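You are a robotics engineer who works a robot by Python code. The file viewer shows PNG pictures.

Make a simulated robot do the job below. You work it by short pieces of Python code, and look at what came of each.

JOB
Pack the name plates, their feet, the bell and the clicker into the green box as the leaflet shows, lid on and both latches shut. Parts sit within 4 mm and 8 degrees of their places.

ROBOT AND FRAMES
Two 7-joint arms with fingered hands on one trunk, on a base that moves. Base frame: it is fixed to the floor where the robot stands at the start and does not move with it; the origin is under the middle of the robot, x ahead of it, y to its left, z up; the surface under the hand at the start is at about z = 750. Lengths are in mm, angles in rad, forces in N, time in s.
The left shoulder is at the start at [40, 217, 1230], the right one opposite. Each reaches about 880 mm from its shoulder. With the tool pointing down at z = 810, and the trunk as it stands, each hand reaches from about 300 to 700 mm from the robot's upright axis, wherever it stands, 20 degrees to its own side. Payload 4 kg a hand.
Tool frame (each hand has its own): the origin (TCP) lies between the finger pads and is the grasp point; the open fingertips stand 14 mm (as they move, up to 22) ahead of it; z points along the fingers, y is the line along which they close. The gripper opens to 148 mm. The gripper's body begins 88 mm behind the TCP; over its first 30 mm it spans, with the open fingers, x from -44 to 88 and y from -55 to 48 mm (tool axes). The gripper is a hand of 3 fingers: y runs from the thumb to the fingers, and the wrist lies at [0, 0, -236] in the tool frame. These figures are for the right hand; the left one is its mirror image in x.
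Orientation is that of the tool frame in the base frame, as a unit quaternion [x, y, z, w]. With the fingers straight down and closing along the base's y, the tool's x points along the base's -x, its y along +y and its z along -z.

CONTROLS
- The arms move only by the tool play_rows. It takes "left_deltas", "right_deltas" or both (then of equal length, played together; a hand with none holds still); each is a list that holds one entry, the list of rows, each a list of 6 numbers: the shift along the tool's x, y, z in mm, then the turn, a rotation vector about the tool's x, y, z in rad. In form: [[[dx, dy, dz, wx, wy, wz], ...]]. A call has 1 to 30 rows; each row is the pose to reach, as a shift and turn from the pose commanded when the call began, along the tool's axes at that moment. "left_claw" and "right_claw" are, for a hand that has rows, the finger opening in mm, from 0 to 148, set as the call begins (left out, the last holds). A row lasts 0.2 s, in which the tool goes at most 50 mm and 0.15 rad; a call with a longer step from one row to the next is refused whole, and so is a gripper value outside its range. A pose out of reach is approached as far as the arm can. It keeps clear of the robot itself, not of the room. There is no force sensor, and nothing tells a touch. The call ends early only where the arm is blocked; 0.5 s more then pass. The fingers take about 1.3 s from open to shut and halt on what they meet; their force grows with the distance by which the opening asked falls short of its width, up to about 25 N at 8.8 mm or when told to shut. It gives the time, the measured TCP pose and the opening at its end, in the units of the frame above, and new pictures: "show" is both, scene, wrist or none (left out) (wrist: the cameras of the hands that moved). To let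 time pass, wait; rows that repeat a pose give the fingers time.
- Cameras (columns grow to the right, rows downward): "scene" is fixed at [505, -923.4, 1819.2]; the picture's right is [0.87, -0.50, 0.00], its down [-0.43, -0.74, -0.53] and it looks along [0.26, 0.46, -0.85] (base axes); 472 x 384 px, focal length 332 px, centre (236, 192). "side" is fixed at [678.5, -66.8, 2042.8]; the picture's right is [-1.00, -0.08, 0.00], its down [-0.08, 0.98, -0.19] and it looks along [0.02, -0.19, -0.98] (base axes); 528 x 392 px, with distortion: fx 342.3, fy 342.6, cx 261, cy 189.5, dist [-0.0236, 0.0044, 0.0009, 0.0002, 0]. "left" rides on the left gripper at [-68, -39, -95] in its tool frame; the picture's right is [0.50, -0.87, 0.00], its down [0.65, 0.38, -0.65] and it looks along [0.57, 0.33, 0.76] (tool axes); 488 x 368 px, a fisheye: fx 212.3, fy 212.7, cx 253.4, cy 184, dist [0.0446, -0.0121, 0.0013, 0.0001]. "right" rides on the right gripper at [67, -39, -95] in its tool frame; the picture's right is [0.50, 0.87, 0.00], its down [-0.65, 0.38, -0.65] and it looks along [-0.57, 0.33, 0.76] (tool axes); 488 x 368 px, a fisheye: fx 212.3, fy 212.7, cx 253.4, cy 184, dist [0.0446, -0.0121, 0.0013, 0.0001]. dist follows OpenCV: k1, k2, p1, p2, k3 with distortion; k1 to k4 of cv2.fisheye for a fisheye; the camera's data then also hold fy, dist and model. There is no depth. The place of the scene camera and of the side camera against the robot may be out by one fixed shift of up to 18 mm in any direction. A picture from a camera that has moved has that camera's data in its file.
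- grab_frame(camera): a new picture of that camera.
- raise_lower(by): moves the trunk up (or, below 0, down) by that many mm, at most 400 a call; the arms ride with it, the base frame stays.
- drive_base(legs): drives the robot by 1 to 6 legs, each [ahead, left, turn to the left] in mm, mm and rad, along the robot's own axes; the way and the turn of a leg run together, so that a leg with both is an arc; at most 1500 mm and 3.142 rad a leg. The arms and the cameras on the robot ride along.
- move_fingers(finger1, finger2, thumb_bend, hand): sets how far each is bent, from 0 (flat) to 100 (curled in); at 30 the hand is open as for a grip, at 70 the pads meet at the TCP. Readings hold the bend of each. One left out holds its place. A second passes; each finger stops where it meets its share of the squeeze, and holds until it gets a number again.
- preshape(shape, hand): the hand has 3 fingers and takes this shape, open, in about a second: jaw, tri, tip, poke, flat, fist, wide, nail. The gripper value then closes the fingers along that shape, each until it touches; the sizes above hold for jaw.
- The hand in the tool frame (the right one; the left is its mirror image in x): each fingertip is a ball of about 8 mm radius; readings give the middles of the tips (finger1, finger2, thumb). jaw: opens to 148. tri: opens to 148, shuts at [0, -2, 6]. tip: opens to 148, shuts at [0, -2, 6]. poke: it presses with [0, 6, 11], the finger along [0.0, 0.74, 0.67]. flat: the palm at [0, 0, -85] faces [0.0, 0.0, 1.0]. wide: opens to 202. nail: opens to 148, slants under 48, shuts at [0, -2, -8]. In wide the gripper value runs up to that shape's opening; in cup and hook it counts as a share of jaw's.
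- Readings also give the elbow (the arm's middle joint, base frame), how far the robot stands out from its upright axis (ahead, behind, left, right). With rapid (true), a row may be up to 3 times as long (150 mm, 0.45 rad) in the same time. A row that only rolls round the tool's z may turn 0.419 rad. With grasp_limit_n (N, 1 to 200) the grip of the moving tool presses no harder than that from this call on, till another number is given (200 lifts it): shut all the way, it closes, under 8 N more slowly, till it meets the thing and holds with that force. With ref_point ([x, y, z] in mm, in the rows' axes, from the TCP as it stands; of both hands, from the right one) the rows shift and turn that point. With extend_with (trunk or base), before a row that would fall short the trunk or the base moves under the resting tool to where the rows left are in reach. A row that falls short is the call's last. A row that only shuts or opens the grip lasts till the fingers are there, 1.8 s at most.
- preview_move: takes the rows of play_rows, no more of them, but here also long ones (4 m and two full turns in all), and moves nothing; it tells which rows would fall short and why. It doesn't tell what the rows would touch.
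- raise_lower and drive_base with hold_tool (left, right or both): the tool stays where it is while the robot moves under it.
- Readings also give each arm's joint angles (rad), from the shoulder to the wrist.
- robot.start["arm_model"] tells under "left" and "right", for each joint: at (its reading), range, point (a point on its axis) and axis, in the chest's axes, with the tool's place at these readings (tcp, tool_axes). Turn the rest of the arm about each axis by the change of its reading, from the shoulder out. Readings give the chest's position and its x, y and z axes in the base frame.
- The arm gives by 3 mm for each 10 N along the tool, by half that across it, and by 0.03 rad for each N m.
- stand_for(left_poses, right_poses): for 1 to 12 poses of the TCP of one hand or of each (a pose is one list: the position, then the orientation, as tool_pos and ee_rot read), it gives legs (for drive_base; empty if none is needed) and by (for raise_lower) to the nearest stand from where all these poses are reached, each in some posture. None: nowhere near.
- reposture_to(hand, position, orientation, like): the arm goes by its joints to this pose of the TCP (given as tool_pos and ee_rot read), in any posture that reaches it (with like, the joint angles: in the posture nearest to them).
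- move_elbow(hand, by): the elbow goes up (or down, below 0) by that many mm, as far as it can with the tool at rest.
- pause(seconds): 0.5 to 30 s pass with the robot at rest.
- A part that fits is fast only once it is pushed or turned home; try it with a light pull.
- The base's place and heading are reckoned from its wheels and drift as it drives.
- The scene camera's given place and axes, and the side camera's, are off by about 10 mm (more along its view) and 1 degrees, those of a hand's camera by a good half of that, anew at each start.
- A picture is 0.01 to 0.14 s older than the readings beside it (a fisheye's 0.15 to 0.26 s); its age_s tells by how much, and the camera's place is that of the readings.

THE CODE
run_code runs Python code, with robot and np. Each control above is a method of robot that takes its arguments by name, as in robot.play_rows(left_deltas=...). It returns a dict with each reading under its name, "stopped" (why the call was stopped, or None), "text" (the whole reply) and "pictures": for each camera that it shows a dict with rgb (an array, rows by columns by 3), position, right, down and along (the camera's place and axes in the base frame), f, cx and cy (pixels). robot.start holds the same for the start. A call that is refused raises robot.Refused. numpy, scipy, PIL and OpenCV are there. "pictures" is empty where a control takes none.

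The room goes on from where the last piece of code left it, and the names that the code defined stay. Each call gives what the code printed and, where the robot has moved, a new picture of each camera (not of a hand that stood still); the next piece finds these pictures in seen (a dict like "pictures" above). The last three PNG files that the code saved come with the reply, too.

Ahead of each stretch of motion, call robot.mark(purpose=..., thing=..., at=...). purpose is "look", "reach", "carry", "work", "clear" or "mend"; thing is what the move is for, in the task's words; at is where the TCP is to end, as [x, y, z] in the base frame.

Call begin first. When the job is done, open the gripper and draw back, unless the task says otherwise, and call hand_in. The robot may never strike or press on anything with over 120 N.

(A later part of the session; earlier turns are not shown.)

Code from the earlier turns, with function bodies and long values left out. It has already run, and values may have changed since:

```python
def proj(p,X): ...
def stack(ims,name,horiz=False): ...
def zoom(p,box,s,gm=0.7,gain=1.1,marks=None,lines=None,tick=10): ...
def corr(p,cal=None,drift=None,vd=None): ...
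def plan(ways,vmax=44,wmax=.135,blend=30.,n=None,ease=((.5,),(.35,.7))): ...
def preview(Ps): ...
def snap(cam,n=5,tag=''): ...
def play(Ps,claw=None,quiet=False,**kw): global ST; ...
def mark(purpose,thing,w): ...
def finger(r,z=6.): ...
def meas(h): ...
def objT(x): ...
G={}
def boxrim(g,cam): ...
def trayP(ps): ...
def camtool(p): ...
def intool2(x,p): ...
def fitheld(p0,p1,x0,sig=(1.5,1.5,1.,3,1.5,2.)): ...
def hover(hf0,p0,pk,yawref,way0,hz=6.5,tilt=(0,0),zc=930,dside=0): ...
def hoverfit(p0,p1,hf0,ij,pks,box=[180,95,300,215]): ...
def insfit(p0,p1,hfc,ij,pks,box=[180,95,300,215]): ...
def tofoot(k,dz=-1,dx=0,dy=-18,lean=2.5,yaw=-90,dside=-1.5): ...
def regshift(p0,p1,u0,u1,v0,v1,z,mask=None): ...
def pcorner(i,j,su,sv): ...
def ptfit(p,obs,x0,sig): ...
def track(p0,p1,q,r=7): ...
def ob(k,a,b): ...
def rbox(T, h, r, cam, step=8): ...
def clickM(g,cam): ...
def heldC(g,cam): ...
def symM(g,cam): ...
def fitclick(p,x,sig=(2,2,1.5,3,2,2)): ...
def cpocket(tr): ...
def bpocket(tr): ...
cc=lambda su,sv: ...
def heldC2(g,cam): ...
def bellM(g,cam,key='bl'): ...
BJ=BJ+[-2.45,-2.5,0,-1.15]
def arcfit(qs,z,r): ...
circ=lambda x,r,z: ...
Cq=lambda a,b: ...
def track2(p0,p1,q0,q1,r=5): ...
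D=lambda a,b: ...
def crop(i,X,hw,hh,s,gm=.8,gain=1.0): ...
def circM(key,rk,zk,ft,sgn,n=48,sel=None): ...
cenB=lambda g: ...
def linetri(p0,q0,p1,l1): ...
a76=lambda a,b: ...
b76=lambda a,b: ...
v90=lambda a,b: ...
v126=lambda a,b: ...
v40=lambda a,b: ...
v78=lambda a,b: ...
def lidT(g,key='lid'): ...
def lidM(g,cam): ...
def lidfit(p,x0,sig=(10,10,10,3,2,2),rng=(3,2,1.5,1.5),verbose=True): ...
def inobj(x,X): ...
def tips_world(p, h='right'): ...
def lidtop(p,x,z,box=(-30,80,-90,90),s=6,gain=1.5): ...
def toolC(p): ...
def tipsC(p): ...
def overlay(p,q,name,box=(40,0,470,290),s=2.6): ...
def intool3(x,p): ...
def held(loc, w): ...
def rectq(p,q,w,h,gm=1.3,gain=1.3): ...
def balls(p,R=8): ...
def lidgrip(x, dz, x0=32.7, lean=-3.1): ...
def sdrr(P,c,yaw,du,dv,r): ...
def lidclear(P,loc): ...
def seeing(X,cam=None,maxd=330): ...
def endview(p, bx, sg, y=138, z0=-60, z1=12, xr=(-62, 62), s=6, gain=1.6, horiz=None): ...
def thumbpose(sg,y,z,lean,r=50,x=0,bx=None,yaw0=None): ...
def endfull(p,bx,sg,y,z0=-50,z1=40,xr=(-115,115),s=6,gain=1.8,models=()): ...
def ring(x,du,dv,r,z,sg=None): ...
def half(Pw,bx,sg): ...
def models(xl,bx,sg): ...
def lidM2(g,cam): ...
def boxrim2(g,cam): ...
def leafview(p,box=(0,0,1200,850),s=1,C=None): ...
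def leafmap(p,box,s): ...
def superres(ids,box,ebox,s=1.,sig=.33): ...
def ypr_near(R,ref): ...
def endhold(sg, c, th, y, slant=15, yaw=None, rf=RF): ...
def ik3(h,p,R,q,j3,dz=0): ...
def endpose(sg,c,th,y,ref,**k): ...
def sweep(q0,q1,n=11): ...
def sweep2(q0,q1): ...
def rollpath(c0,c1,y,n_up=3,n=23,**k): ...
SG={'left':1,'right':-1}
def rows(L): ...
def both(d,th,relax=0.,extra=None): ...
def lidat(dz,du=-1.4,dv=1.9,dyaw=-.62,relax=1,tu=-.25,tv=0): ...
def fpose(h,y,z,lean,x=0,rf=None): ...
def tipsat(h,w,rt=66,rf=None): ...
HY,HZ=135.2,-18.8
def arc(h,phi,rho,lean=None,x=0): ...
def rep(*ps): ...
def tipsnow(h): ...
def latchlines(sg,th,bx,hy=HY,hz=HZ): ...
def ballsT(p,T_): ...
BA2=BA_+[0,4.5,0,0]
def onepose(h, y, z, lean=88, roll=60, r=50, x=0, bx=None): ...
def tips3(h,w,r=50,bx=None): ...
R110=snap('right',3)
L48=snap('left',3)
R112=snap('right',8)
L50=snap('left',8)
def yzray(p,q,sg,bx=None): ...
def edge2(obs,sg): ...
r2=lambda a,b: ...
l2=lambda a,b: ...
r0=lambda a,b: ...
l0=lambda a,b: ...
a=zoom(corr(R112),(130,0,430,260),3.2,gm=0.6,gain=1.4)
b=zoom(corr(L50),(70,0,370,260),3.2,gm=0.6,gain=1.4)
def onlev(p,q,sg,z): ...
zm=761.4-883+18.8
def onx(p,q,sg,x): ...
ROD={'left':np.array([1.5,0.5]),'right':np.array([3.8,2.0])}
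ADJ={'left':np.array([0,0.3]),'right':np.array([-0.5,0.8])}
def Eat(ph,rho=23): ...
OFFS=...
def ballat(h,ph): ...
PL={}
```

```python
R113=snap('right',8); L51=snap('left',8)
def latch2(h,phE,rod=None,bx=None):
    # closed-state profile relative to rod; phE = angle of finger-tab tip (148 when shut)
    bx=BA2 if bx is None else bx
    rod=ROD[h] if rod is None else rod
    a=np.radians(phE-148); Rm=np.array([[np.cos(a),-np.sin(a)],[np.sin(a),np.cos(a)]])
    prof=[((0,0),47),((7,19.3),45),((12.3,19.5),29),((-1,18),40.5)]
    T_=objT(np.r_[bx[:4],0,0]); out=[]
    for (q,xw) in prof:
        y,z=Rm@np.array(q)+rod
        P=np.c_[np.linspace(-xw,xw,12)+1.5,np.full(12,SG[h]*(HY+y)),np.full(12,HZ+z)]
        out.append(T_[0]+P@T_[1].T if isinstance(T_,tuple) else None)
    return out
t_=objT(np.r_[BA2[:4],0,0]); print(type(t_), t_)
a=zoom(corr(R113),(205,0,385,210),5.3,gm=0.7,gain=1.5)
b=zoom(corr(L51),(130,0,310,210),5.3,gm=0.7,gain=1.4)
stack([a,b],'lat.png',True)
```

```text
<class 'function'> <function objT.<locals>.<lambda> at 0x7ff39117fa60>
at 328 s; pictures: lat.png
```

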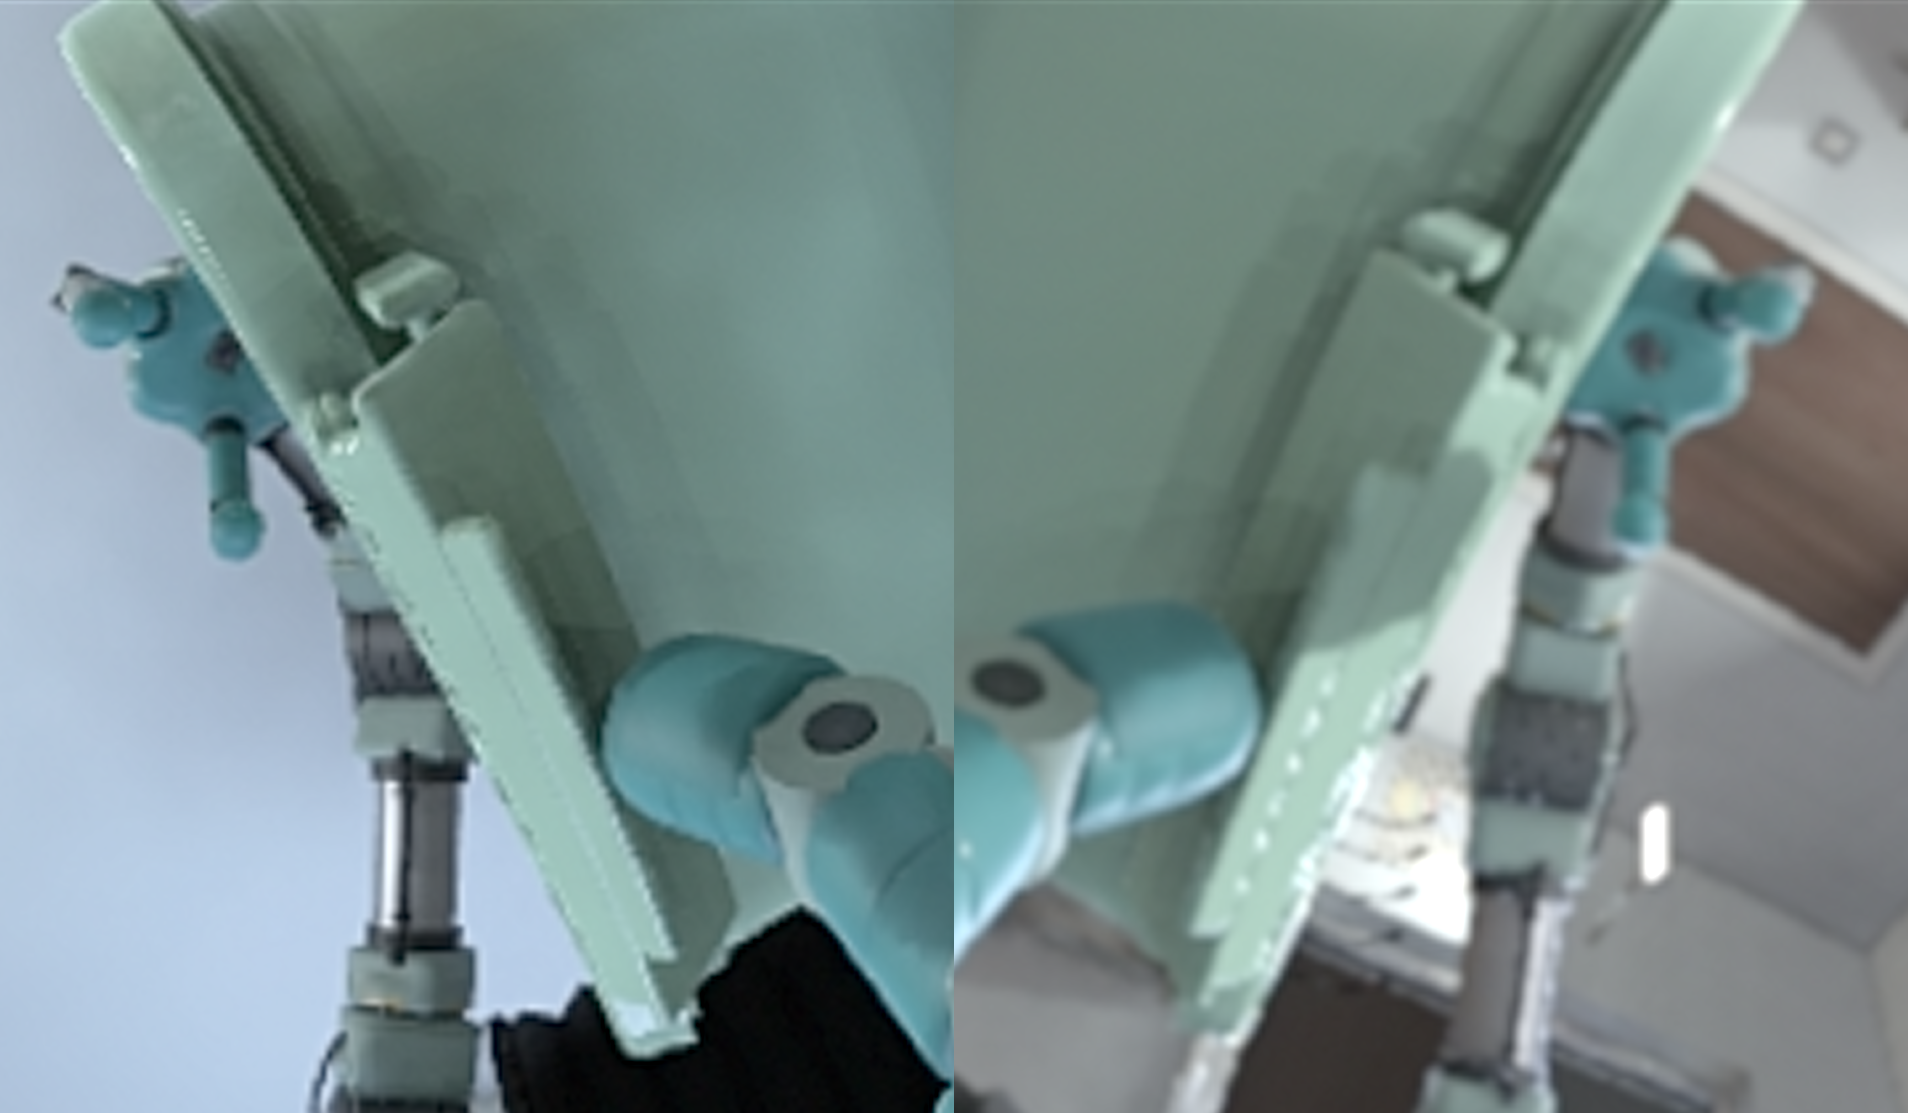

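```python
r3=lambda a,b:(205+a/5.3-.5,b/5.3-.5); l3=lambda a,b:(130+(a-954)/5.3-.5,b/5.3-.5)
def zat(p,q,sg,y):
    o,d=yzray(p,q,sg); t=(y-o[1])/d[1]; return (o+t*d).round(1)
def oncirc(p,q,h,rho):
    o,d=yzray(p,q,SG[h]); a=d[1:]@d[1:]; e=o[1:]-ROD[h]; b=e@d[1:]; c=e@e-rho**2
    D_=b*b-a*c
    if D_<0: return None
    t=(-b-np.sqrt(D_))/a; X=o+t*d; v=X[1:]-ROD[h]
    return X.round(1), round(np.degrees(np.arctan2(v[0],-v[1])),1)
print('R rod',zat(R113,r3(420,330),-1,4))
print('R flap corner',oncirc(R113,r3(358,400),'right',20.5), oncirc(R113,r3(665,1030),'right',20.5))
print('R ftab',oncirc(R113,r3(485,530),'right',23), oncirc(R113,r3(672,958),'right',23))
print('R lip',oncirc(R113,r3(332,450),'right',18.3), oncirc(R113,r3(622,1045),'right',18.3))
print('R flap root',zat(R113,r3(480,303),-1,9),zat(R113,r3(735,905),-1,9))
print('L rod',zat(L51,l3(1445,282),1,2))
print('L flap corner',oncirc(L51,l3(1510,335),'left',20.5))
print('L ftab',oncirc(L51,l3(1370,472),'left',23), oncirc(L51,l3(1197,935),'left',23))
print('L lip',oncirc(L51,l3(1548,392),'left',18.3))
print('bracket R',edge2([(R113,r3(378,300)),(R112,r2(135,225)),(R110,r0(580,145))],-1))
print('bracket L',edge2([(L51,l3(1490,252)),(L50,l2(1760,225)),(L48,l0(1130,135))],1))
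print('lid skirt lower edge R',zat(R113,r3(300,250),-1,-5), 'top',zat(R113,r3(240,340),-1,-5))
print('lid skirt lower edge L',zat(L51,l3(1550,195),1,-7), 'top',zat(L51,l3(1630,290),1,-7))
```

```text
R rod [45.6  4.   3. ]
R flap corner (array([45.9, 21.5, 12.3]), np.float64(120.1)) (array([-43.9,  21.4,  12.5]), np.float64(120.7))
R ftab (array([30.7, 26.1,  7.7]), np.float64(104.4)) (array([-27.8,  25.9,   8.2]), np.float64(105.7))
R lip (array([41.1, 14.5, 16.9]), np.float64(144.4)) (array([-55.6,  10. ,  19.2]), np.float64(160.2))
R flap root [46.2  9.  -3.2] [-40.    9.   -3.4]
L rod [45.2  2.   1.4]
L flap corner (array([46.2, 19.4, 10.6]), np.float64(119.5))
L ftab (array([30.3, 24. ,  5.2]), np.float64(101.7)) (array([-29.3,  23.6,   7. ]), np.float64(106.5))
L lip (array([41.5, 11. , 16.1]), np.float64(148.7))
bracket R (array([6.2, 5.5]), array([-0.,  0.,  0.]), array([50.8, 49.5, 49.3]))
bracket L (array([4.1, 4. ]), array([ 0.3, -0.2, -0.1]), array([50.3, 48.5, 49.9]))
lid skirt lower edge R [58.1 -5.   9.5] top [52.6 -5.  20.2]
lid skirt lower edge L [57.7 -7.   6.1] top [52.5 -7.  18.7]
at 328 s; pictures: none, as the robot has not moved
```

```python
OFFS=np.array([[0,-9,-4.6],[45,-9,-4.6],[60,-7.9,-5.3],[75,-6,-6.4],[90,-3.8,-7.5],[105,-0.7,-8.5],[120,3.1,-7.9],[135,6.6,-5.3],[148,8.2,-2.0],[170,8.2,-2.0]])
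PL={}
for h in ('left','right'):
    pts=[ballat(h,p) for p in (112,121,130,138,145,151,155)]
    print(h,np.round(pts,1).tolist())
    PL[h]=np.array([onepose(h,*p) for p in pts])
mark('work','latches',PL['left'][-1])
r=play(PL)
for h in ('left','right'): print(h, tips3(h,meas(h)).round(1).tolist())
R114=snap('right',8); L52=snap('left',8)
a=zoom(corr(R114),(225,0,405,210),5.3,gm=0.7,gain=1.5)
b=zoom(corr(L52),(110,0,290,210),5.3,gm=0.7,gain=1.4)
stack([a,b],'lat.png',True)
```

```text
left [[23.9, 1.2], [24.5, 4.9], [24.6, 9.4], [23.9, 13.4], [22.5, 16.9], [20.9, 18.9], [19.4, 19.6]]
right [[25.7, 3.2], [26.3, 6.9], [26.4, 11.4], [25.7, 15.4], [24.3, 18.9], [22.7, 20.9], [21.2, 21.6]]
left at [715.5 120.1 935.9  59.2  -1.5 -87.8] cmd-err [-0.2  1.2  1.9  0.2  0.1  0.1] open 83.6 bend [47.0, 48.0, 47.0] 
   tips [[-44.5, 24.7, 6.0], [43.1, 25.1, 6.2], [-0.2, -50.1, 5.7]] q [ 0.95  0.61 -0.83  1.25 -1.08  1.4  -0.76] elbow [452. 448. 924.]
right at [ 710.2 -201.3  936.4  119.     1.7   87.9] cmd-err [ 0.1 -0.6  0.4  0.   0.2 -0.1] open 83.6 bend [47.0, 47.0, 48.0] 
   tips [[42.4, 24.8, 6.7], [-43.0, 24.7, 6.3], [0.2, -49.6, 6.1]] q [ 1.23  0.86 -1.41  0.99 -0.66  1.72 -1.25] elbow [ 429. -437. 1010.]
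t 330.6 stopped None chest z 1089.1
left [[-43.4, 17.9, 96.6], [-0.3, 20.8, 21.5], [43.2, 18.0, 96.3]]
right [[0.2, 21.9, 22.0], [-43.2, 19.1, 96.8], [43.4, 19.3, 97.1]]
at 331 s; pictures: scene, right, left, side, lat.png
```

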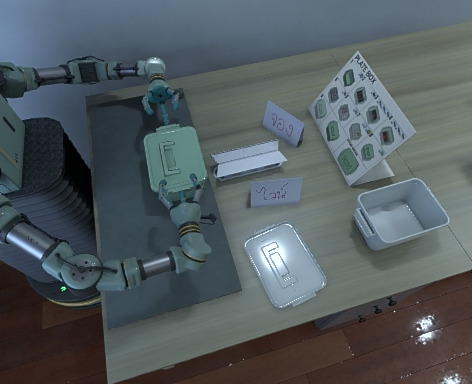

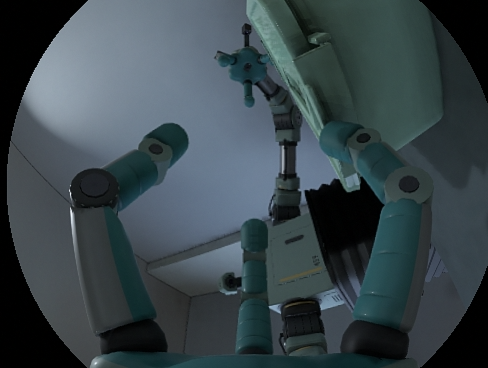

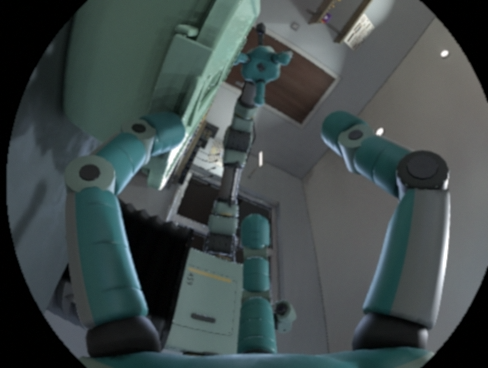

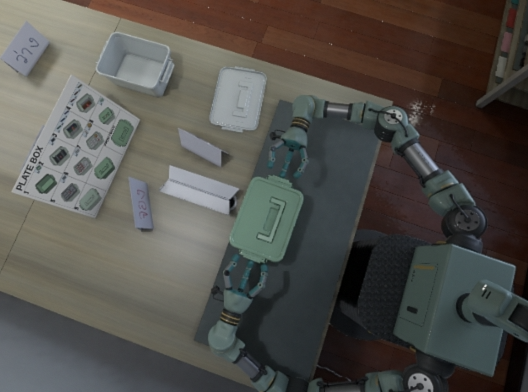

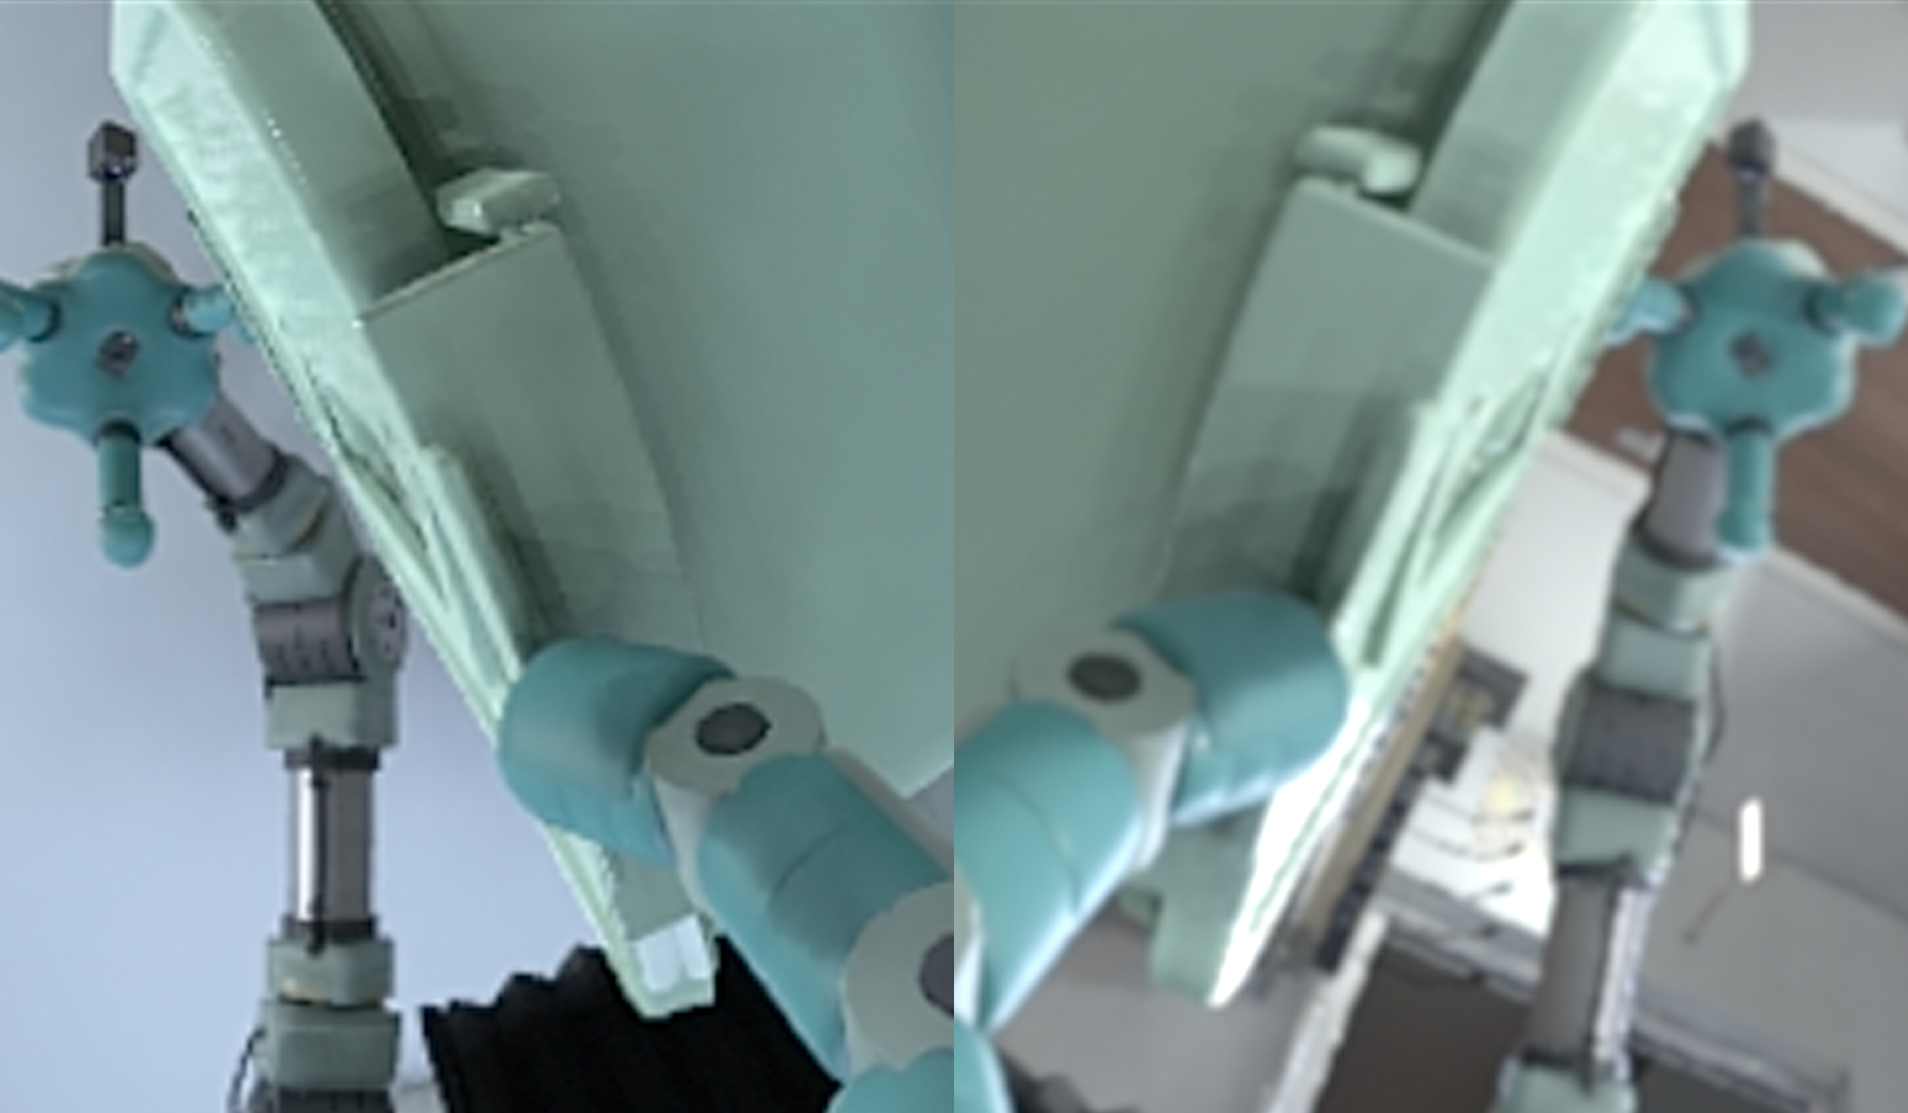

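```python
a=zoom(corr(R114),(275,15,345,115),11,gm=1.0,gain=1.7)
b=zoom(corr(L52),(160,5,230,105),11,gm=1.0,gain=1.3)
stack([a,b],'lat.png',True)
r4=lambda a,b:(225+a/5.3-.5,b/5.3-.5); l4=lambda a,b:(110+(a-954)/5.3-.5,b/5.3-.5)
print('R bracket',edge2([(R113,r3(378,300)),(R112,r2(135,225)),(R110,r0(580,145)),(R114,r4(462,208))],-1))
print('L bracket',edge2([(L51,l3(1490,252)),(L50,l2(1760,225)),(L48,l0(1130,135)),(L52,l4(1400,172))],1))
for x in (44.5,45,45.5,46,46.5):
    A=onx(R114,r4(556,230),-1,x);B=onx(R114,r4(362,324),-1,x);print('R',x,A,B,np.degrees(np.arctan2(B[1]-A[1],B[2]-A[2])).round(1))
for x in (44.5,45,45.5,46,46.5):
    A=onx(L52,l4(1297,182),1,x);B=onx(L52,l4(1494,272),1,x);print('L',x,A,B,np.degrees(np.arctan2(B[1]-A[1],B[2]-A[2])).round(1))
print('earlier')
for x in (45,46):
    A=onx(R113,r3(480,303),-1,x);B=onx(R113,r3(358,400),-1,x);print('R',x,A,B,np.degrees(np.arctan2(B[1]-A[1],B[2]-A[2])).round(1))
    A=onx(L51,l3(1377,252),1,x);B=onx(L51,l3(1510,335),1,x);print('L',x,A,B,np.degrees(np.arctan2(B[1]-A[1],B[2]-A[2])).round(1))
```

```text
R bracket (array([5.9, 5.8]), array([-0.4, -0.2, -0.4,  0.8]), array([50.7, 49.5, 49.3, 50.5]))
L bracket (array([3.3, 4.7]), array([-0.5, -0.7, -1.2,  2.1]), array([50.2, 48.3, 49.9, 49.7]))
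R 44.5 [44.5  4.9 -1.5] [44.5  6.2 20.9] 3.3
R 45 [45.   7.3 -0.8] [45.   8.6 21.1] 3.4
R 45.5 [45.5  9.7 -0. ] [45.5 11.  21.4] 3.5
R 46 [46.  12.1  0.7] [46.  13.4 21.7] 3.5
R 46.5 [46.5 14.6  1.4] [46.5 15.7 22. ] 3.1
L 44.5 [44.5  1.  -3.4] [44.5  3.4 19.8] 5.9
L 45 [45.   4.  -2.4] [45.   6.4 20.3] 6.0
L 45.5 [45.5  7.  -1.3] [45.5  9.3 20.7] 6.0
L 46 [46.  10.  -0.3] [46.  12.3 21.2] 6.1
L 46.5 [46.5 13.1  0.8] [46.5 15.3 21.6] 6.0
earlier
R 45 [45.   2.6 -4.1] [45.  17.5 12.3] 42.3
L 45 [45.   1.9 -6.3] [45.  12.2 10.3] 31.8
R 46 [46.   7.7 -3.4] [46.  22.  12.3] 42.3
L 46 [46.   8.4 -5.2] [46.  18.1 10.5] 31.7
at 331 s; pictures: lat.png
```

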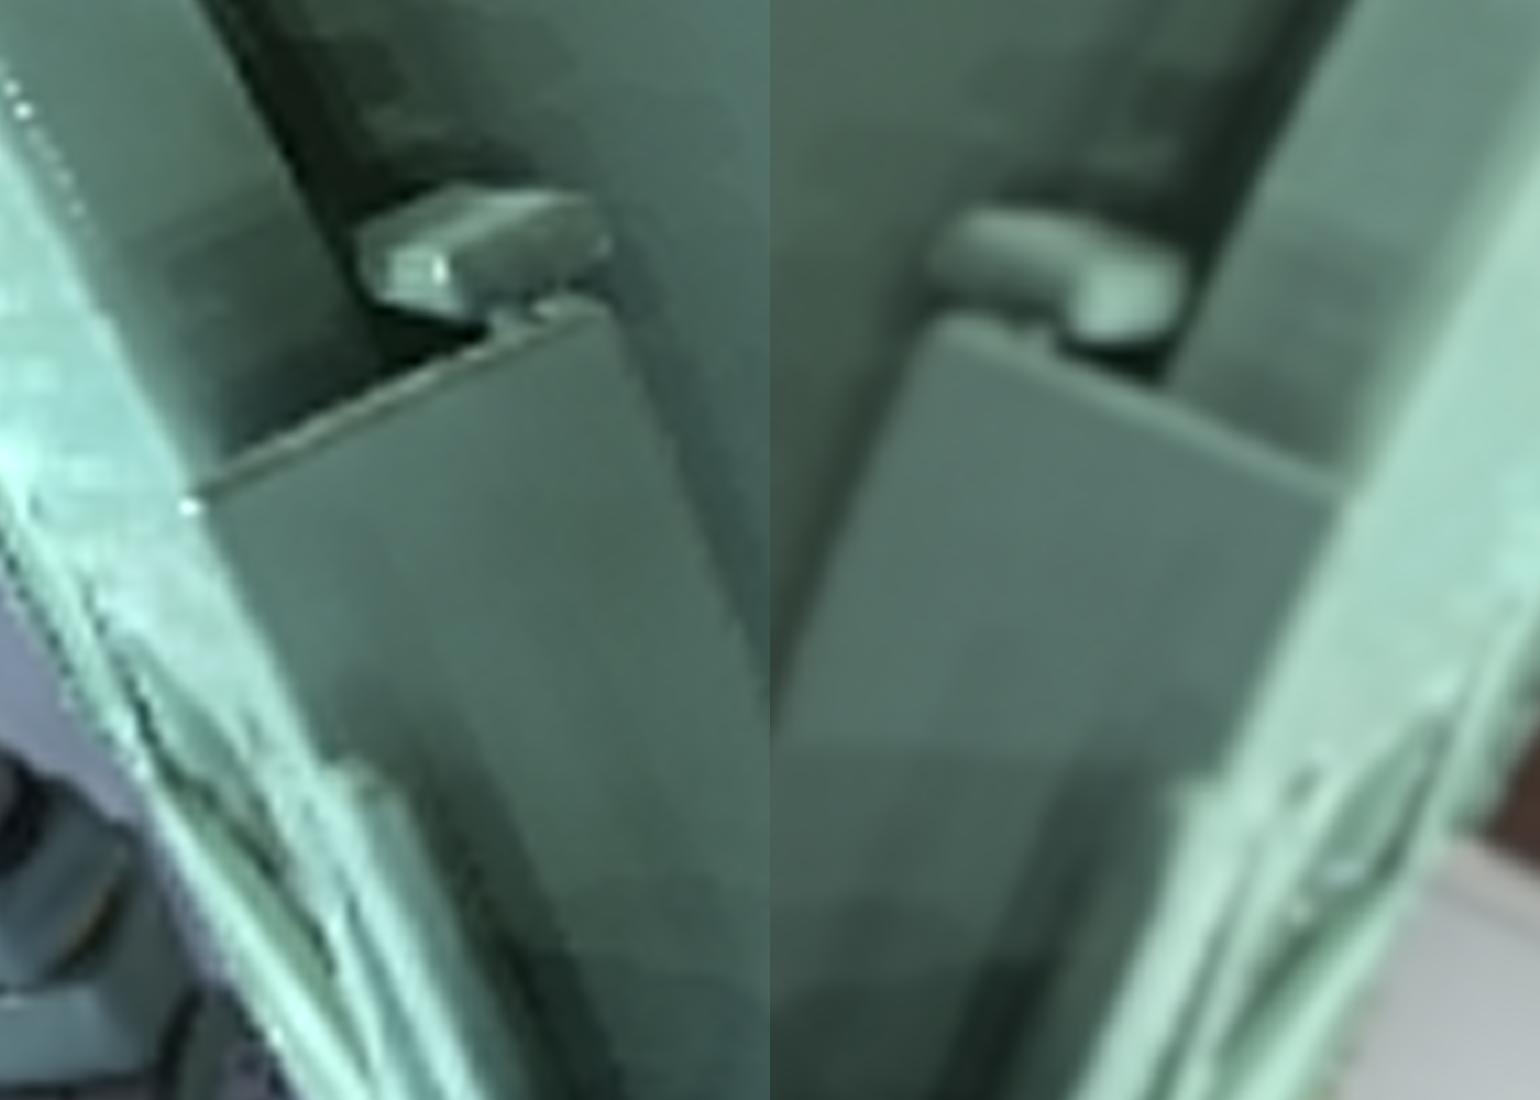

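```python
PL={}
for h in ('left','right'):
    b0=ballat(h,155)
    pts=[b0+[-1.5,-1.2],b0+[-3,-2.0],b0+[-4.2,-2.4]]
    PL[h]=np.array([onepose(h,*p) for p in pts]); print(np.round(pts,1).tolist())
mark('work','latches',PL['left'][-1])
r=play(PL)
for h in ('left','right'): print(h, tips3(h,meas(h)).round(1).tolist())
R115=snap('right',8); L53=snap('left',8)
a=zoom(corr(R115),(225,0,405,210),5.3,gm=0.9,gain=1.5)
b=zoom(corr(L53),(110,0,290,210),5.3,gm=0.9,gain=1.2)
stack([a,b],'lat.png',True)
```

```text
[[17.9, 18.4], [16.4, 17.6], [15.2, 17.2]]
[[19.7, 20.4], [18.2, 19.6], [17.0, 19.2]]
left at [716.3 118.1 932.1  59.3  -1.5 -87.5] cmd-err [0.7 3.5 0.5 0.3 0.1 0.5] open 83.1 bend [48.0, 48.0, 47.0] 
   tips [[-42.9, 23.1, 4.1], [43.1, 25.1, 6.2], [-0.2, -50.1, 5.7]] q [ 0.95  0.61 -0.83  1.25 -1.08  1.4  -0.75] elbow [449. 447. 925.]
right at [ 710.6 -200.4  934.6  118.7    2.1   87.5] cmd-err [ 0.4 -4.   1.  -0.3  0.6 -0.5] open 82.8 bend [48.0, 47.0, 48.0] 
   tips [[42.0, 24.8, 5.5], [-43.0, 24.7, 6.3], [0.2, -49.6, 6.1]] q [ 1.23  0.86 -1.41  0.99 -0.67  1.71 -1.25] elbow [ 429. -437. 1010.]
t 331.6 stopped None chest z 1089.1
left [[-42.6, 15.8, 92.8], [0.5, 19.1, 17.7], [44.0, 15.9, 92.4]]
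right [[0.6, 21.4, 20.2], [-42.8, 17.9, 95.0], [43.8, 18.5, 95.2]]
at 332 s; pictures: scene, side, lat.png
```

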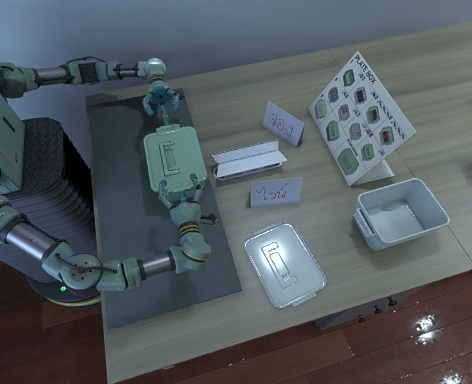

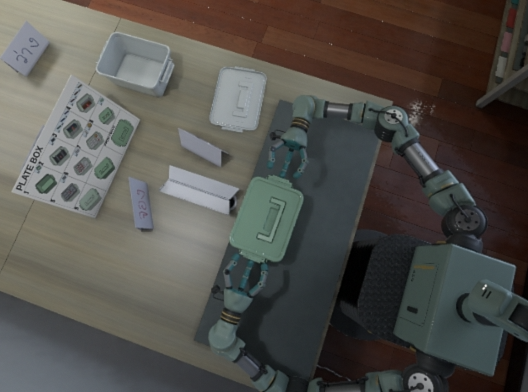

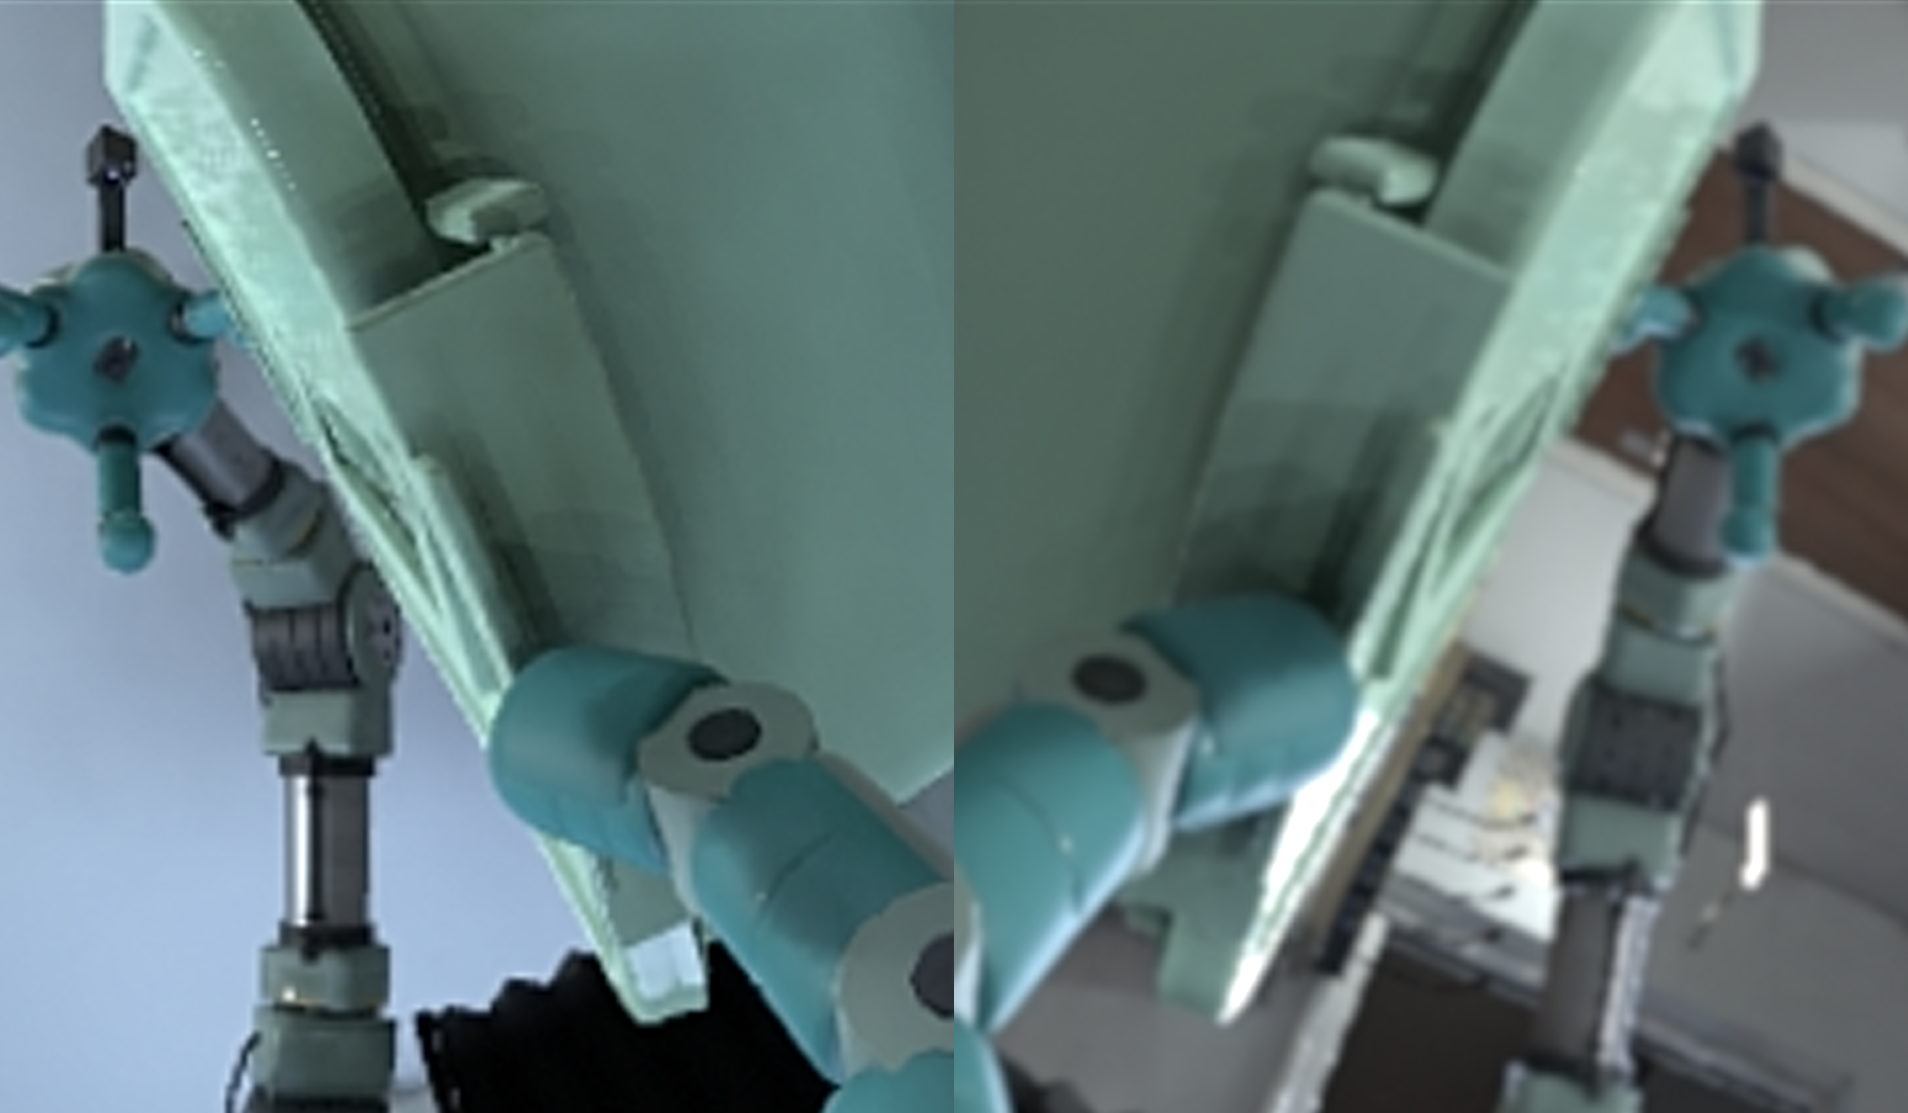

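```python
ways={}
for h in ('left','right'):
    y0=ballat(h,155)[0]
    ways[h]=[onepose(h,y0+10,22),onepose(h,38,45,lean=82),onepose(h,36,78,lean=70)]
PL=plan(ways,vmax=22,blend=15)
preview(PL)
print(PL['left'].round(1))
for h in ways: print(h,[tips3(h,w).round(0).tolist()[1 if h=='left' else 0] for w in PL[h]])
```

```text
every row is in reach
left fingertips at the last pose, as now bent (base frame): [[727.0, -44.0, 944.0], [678.0, -58.0, 1013.0], [762.0, -81.0, 1014.0]]
right fingertips at the last pose, as now bent (base frame): [[637.0, -376.0, 944.0], [603.0, -341.0, 1013.0], [686.0, -363.0, 1013.0]]
[[715.8 123.6 935.6  59.   -1.5 -87.7]
 [715.9 131.2 952.9  59.   -1.5 -83.7]
 [715.8 127.3 972.   59.   -1.3 -77.3]
 [715.7 122.2 984.8  59.   -1.3 -72.4]
 [715.7 119.7 991.2  59.   -1.2 -70. ]]
left [[-0.0, 24.0, 21.0], [-0.0, 36.0, 38.0], [-0.0, 37.0, 58.0], [-0.0, 36.0, 71.0], [-0.0, 36.0, 78.0]]
right [[-0.0, 26.0, 22.0], [-0.0, 36.0, 39.0], [-0.0, 37.0, 58.0], [-0.0, 36.0, 71.0], [-0.0, 36.0, 78.0]]
at 332 s; pictures: scene, side
```

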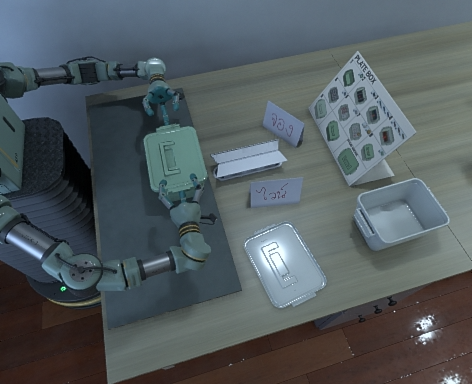

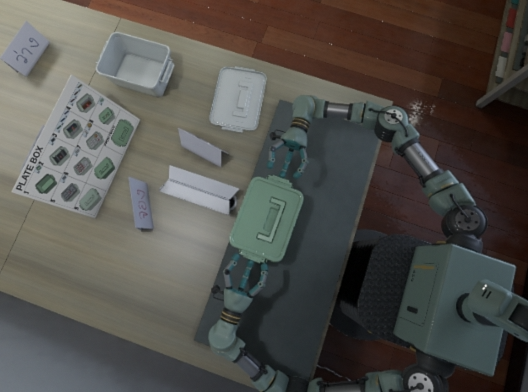

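```python
mark('clear','latches',PL['left'][-1])
r=play(PL)
R116=snap('right',8); L54=snap('left',8)
out=[]
for p,h in ((R116,'right'),(L54,'left')):
    T_=objT(np.r_[BA2[:4],0,0])
    c=proj(corr(p),T_(np.array([[0,SG[h]*(HY+3),HZ+12]])))[0]
    print(c)
    x0,y0=int(c[0]-65),int(c[1]-85)
    out.append(zoom(corr(p),(x0,y0,x0+130,y0+160),7.3,gm=1.1,gain=1.25)); print(x0,y0)
stack(out,'lat.png',True)
```

```text
left at [716.3 120.3 992.5  59.   -1.2 -69.8] cmd-err [0.6 0.5 1.3 0.  0.  0.2] open 84.1 bend [47.0, 48.0, 47.0] 
   tips [[-44.0, 24.6, 6.2], [43.1, 25.1, 6.2], [-0.2, -50.1, 5.7]] q [ 1.23  0.68 -0.98  1.38 -1.28  1.41 -0.42] elbow [ 474.  462. 1002.]
right at [ 709.8 -199.1  991.6  118.8    1.2   70.2] cmd-err [-0.4  0.6  0.4 -0.2  0.   0.2] open 83.8 bend [47.0, 47.0, 48.0] 
   tips [[43.2, 25.3, 5.9], [-43.0, 24.7, 6.3], [0.2, -49.6, 6.1]] q [ 1.54  0.92 -1.56  1.16 -0.84  1.59 -0.93] elbow [ 421. -453. 1081.]
t 333.2 stopped None chest z 1084.5
[369.16364556  77.91973067]
304 -7
[137.50891148  75.35526119]
72 -9
at 333 s; pictures: scene, right, left, side, lat.png
```

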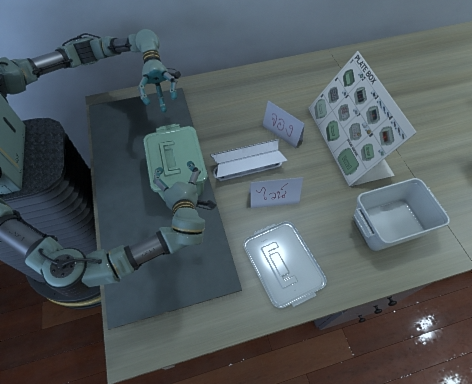

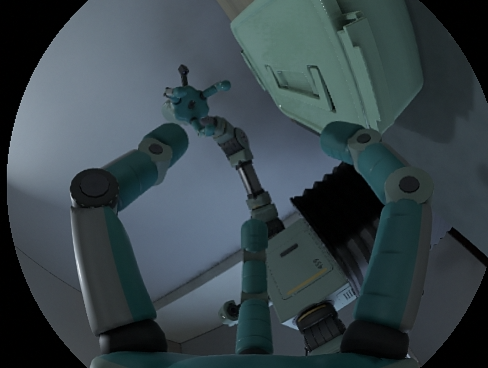

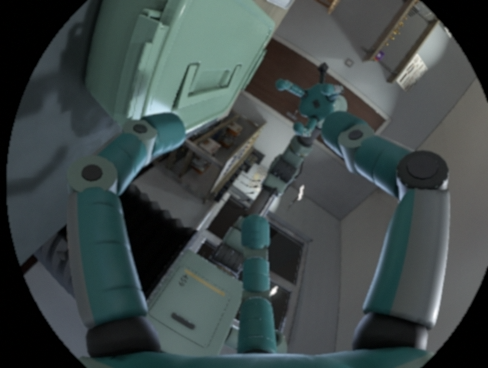

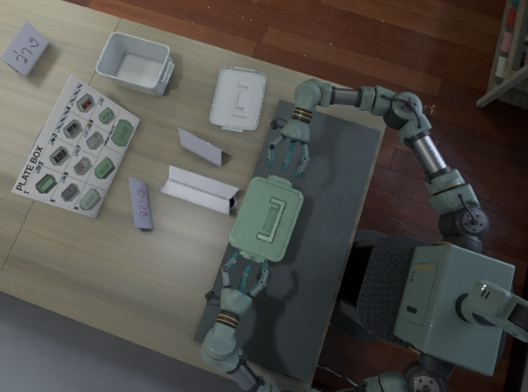

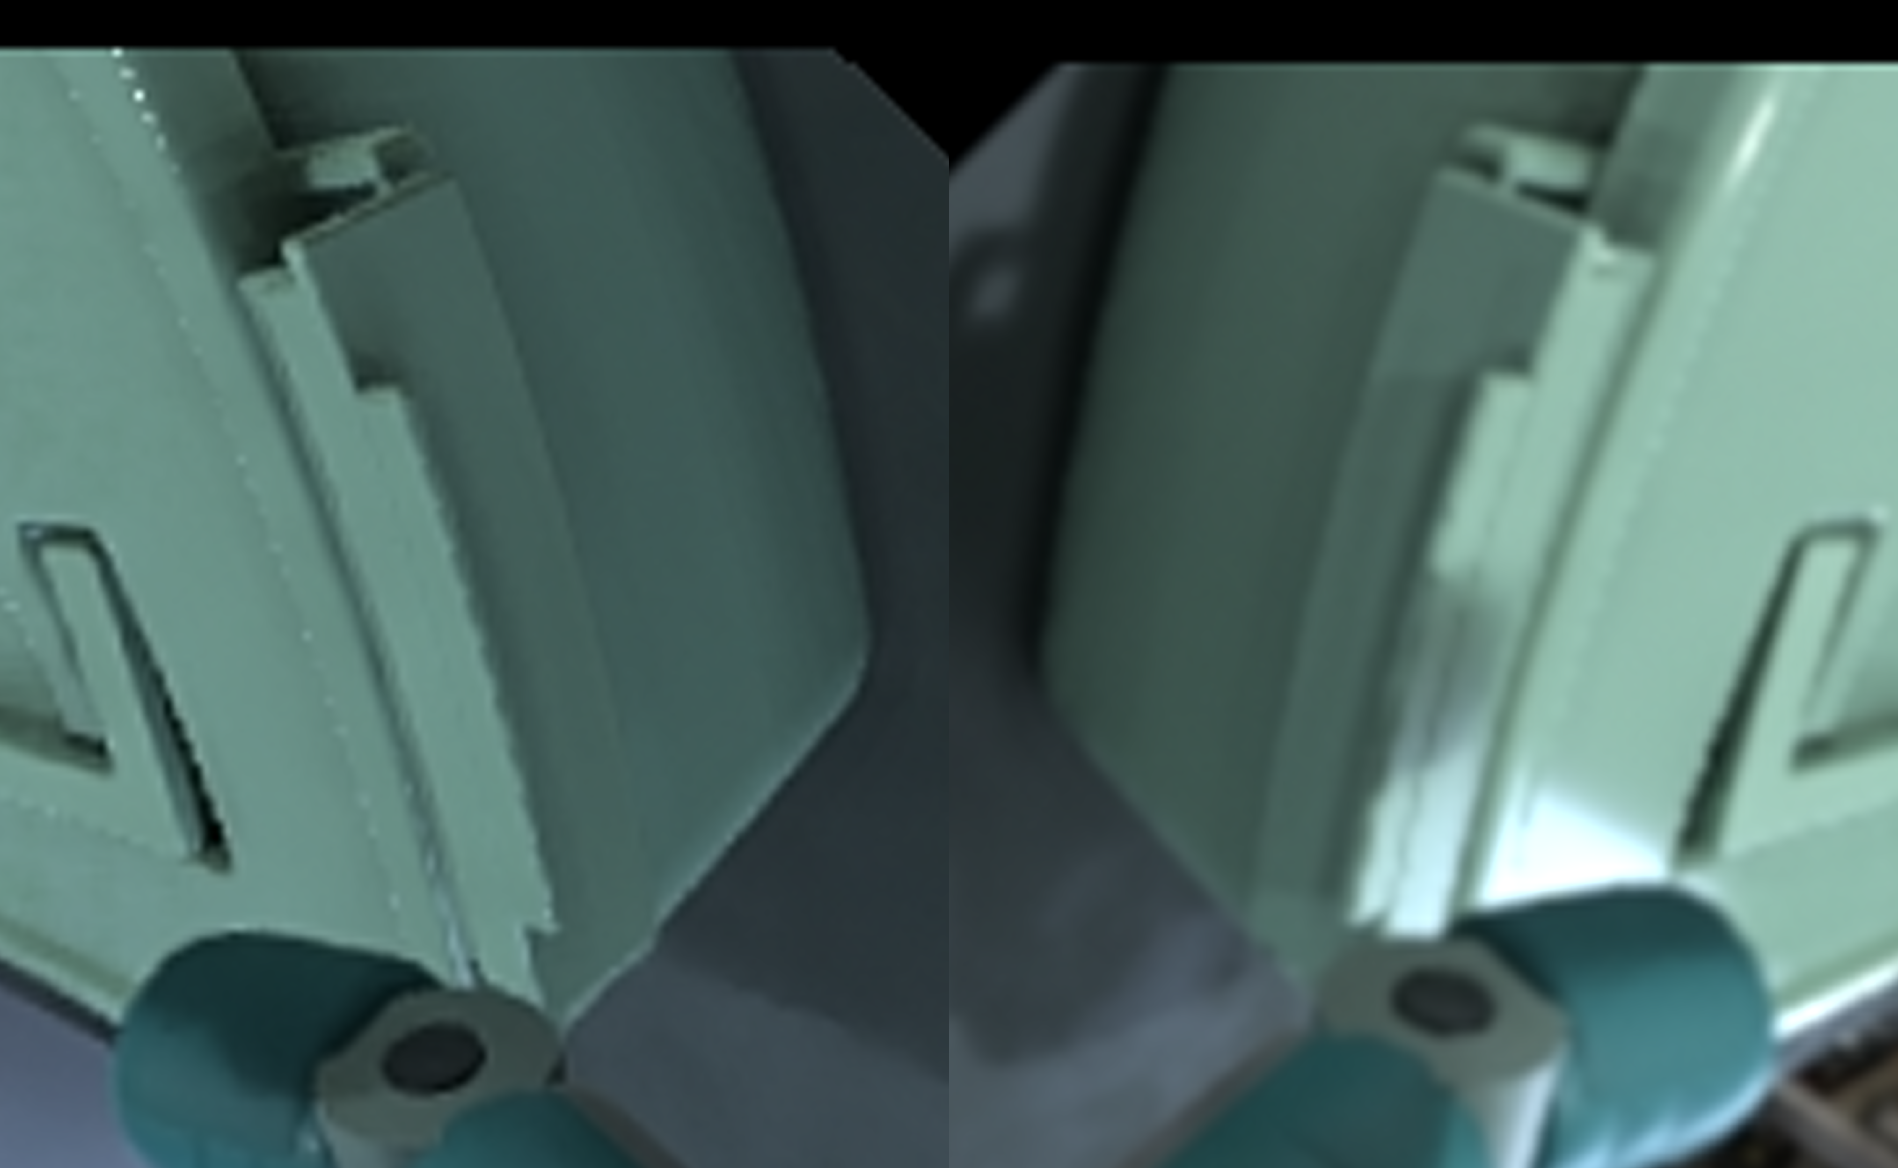

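```python
r6=lambda a,b:(304+a/7.3-.5,-7+b/7.3-.5); l6=lambda a,b:(72+(a-949)/7.3-.5,-9+b/7.3-.5)
for nm,sg,obs in (
 ('R corner',-1,[(R114,r4(366,326)),(R116,r6(300,246))]),
 ('R root',-1,[(R114,r4(557,232)),(R116,r6(456,180))]),
 ('R rod',-1,[(R114,r4(508,236)),(R116,r6(385,187))]),
 ('R ftab',-1,[(R114,r4(440,458)),(R116,r6(400,392))]),
 ('L corner',1,[(L52,l4(1490,277)),(L54,l6(1580,236))]),
 ('L root',1,[(L52,l4(1297,184)),(L54,l6(1436,178))]),
 ('L rod',1,[(L52,l4(1352,186)),(L54,l6(1507,178))]),
 ('L ftab',1,[(L52,l4(1425,408)),(L54,l6(1483,380))])):
    print(nm,edge2(obs,sg))
for p,f_,sg,qs in ((R116,r6,-1,((456,180),(300,246))),(L54,l6,1,((1436,178),(1580,236)))):
    for x in (45,46):
        A=onx(p,f_(*qs[0]),sg,x);B=onx(p,f_(*qs[1]),sg,x);print(sg,x,A,B,np.degrees(np.arctan2(B[1]-A[1],B[2]-A[2])).round(1))
# top strips: lip inner edge, flap outer edge, finger-tab edge, lid edge on the level of the latch top
for p,f_,sg,qs in ((R116,r6,-1,((243,290),(357,392),(400,392),(230,272))),(L54,l6,1,((1648,260),(1532,380),(1483,380),(1660,260)))):
    print([onlev(p,f_(*q),sg,21).tolist() for q in qs])
D83=snap('side',8)
a=zoom(D83,(215,160,325,280),8,gm=1.0,gain=1.1)
b=zoom(corr(R116),(205,0,430,150),4.4,gm=1.0,gain=1.3)
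stack([a,b],'lat.png',True)
```

```text
R corner (array([ 6.6, 20.6]), array([0., 0.]), array([44.2, 44.2]))
R root (array([ 7.5, -0.7]), array([0., 0.]), array([44.8, 43.9]))
R rod (array([0.7, 2.2]), array([0., 0.]), array([45.1, 44.8]))
R ftab (array([12.1, 20.5]), array([ 0., -0.]), array([30.3, 29.3]))
L corner (array([ 9.3, 20.6]), array([ 0., -0.]), array([44.9, 43.9]))
L root (array([ 9.2, -0.5]), array([-0., -0.]), array([45.7, 43.8]))
L rod (array([3.1, 2.9]), array([-0., -0.]), array([46.6, 45.4]))
L ftab (array([15.8, 21.2]), array([-0., -0.]), array([32.4, 29.7]))
-1 45 [45.  13.   4.8] [45.  10.3 23.8] -8.1
-1 46 [46.  17.9  9.8] [46.  15.4 28. ] -7.8
1 45 [45.  16.2  7. ] [45.  15.7 26.3] -1.5
1 46 [46.  22.  13.3] [46.  21.6 31.6] -1.3
[[40.8, -3.7, 21.0], [29.6, 6.8, 21.0], [29.5, 12.7, 21.0], [42.8, -4.4, 21.0]]
[[42.7, -0.7, 21.0], [29.7, 9.1, 21.0], [29.6, 15.5, 21.0], [42.9, -2.5, 21.0]]
at 333 s; pictures: lat.png
```

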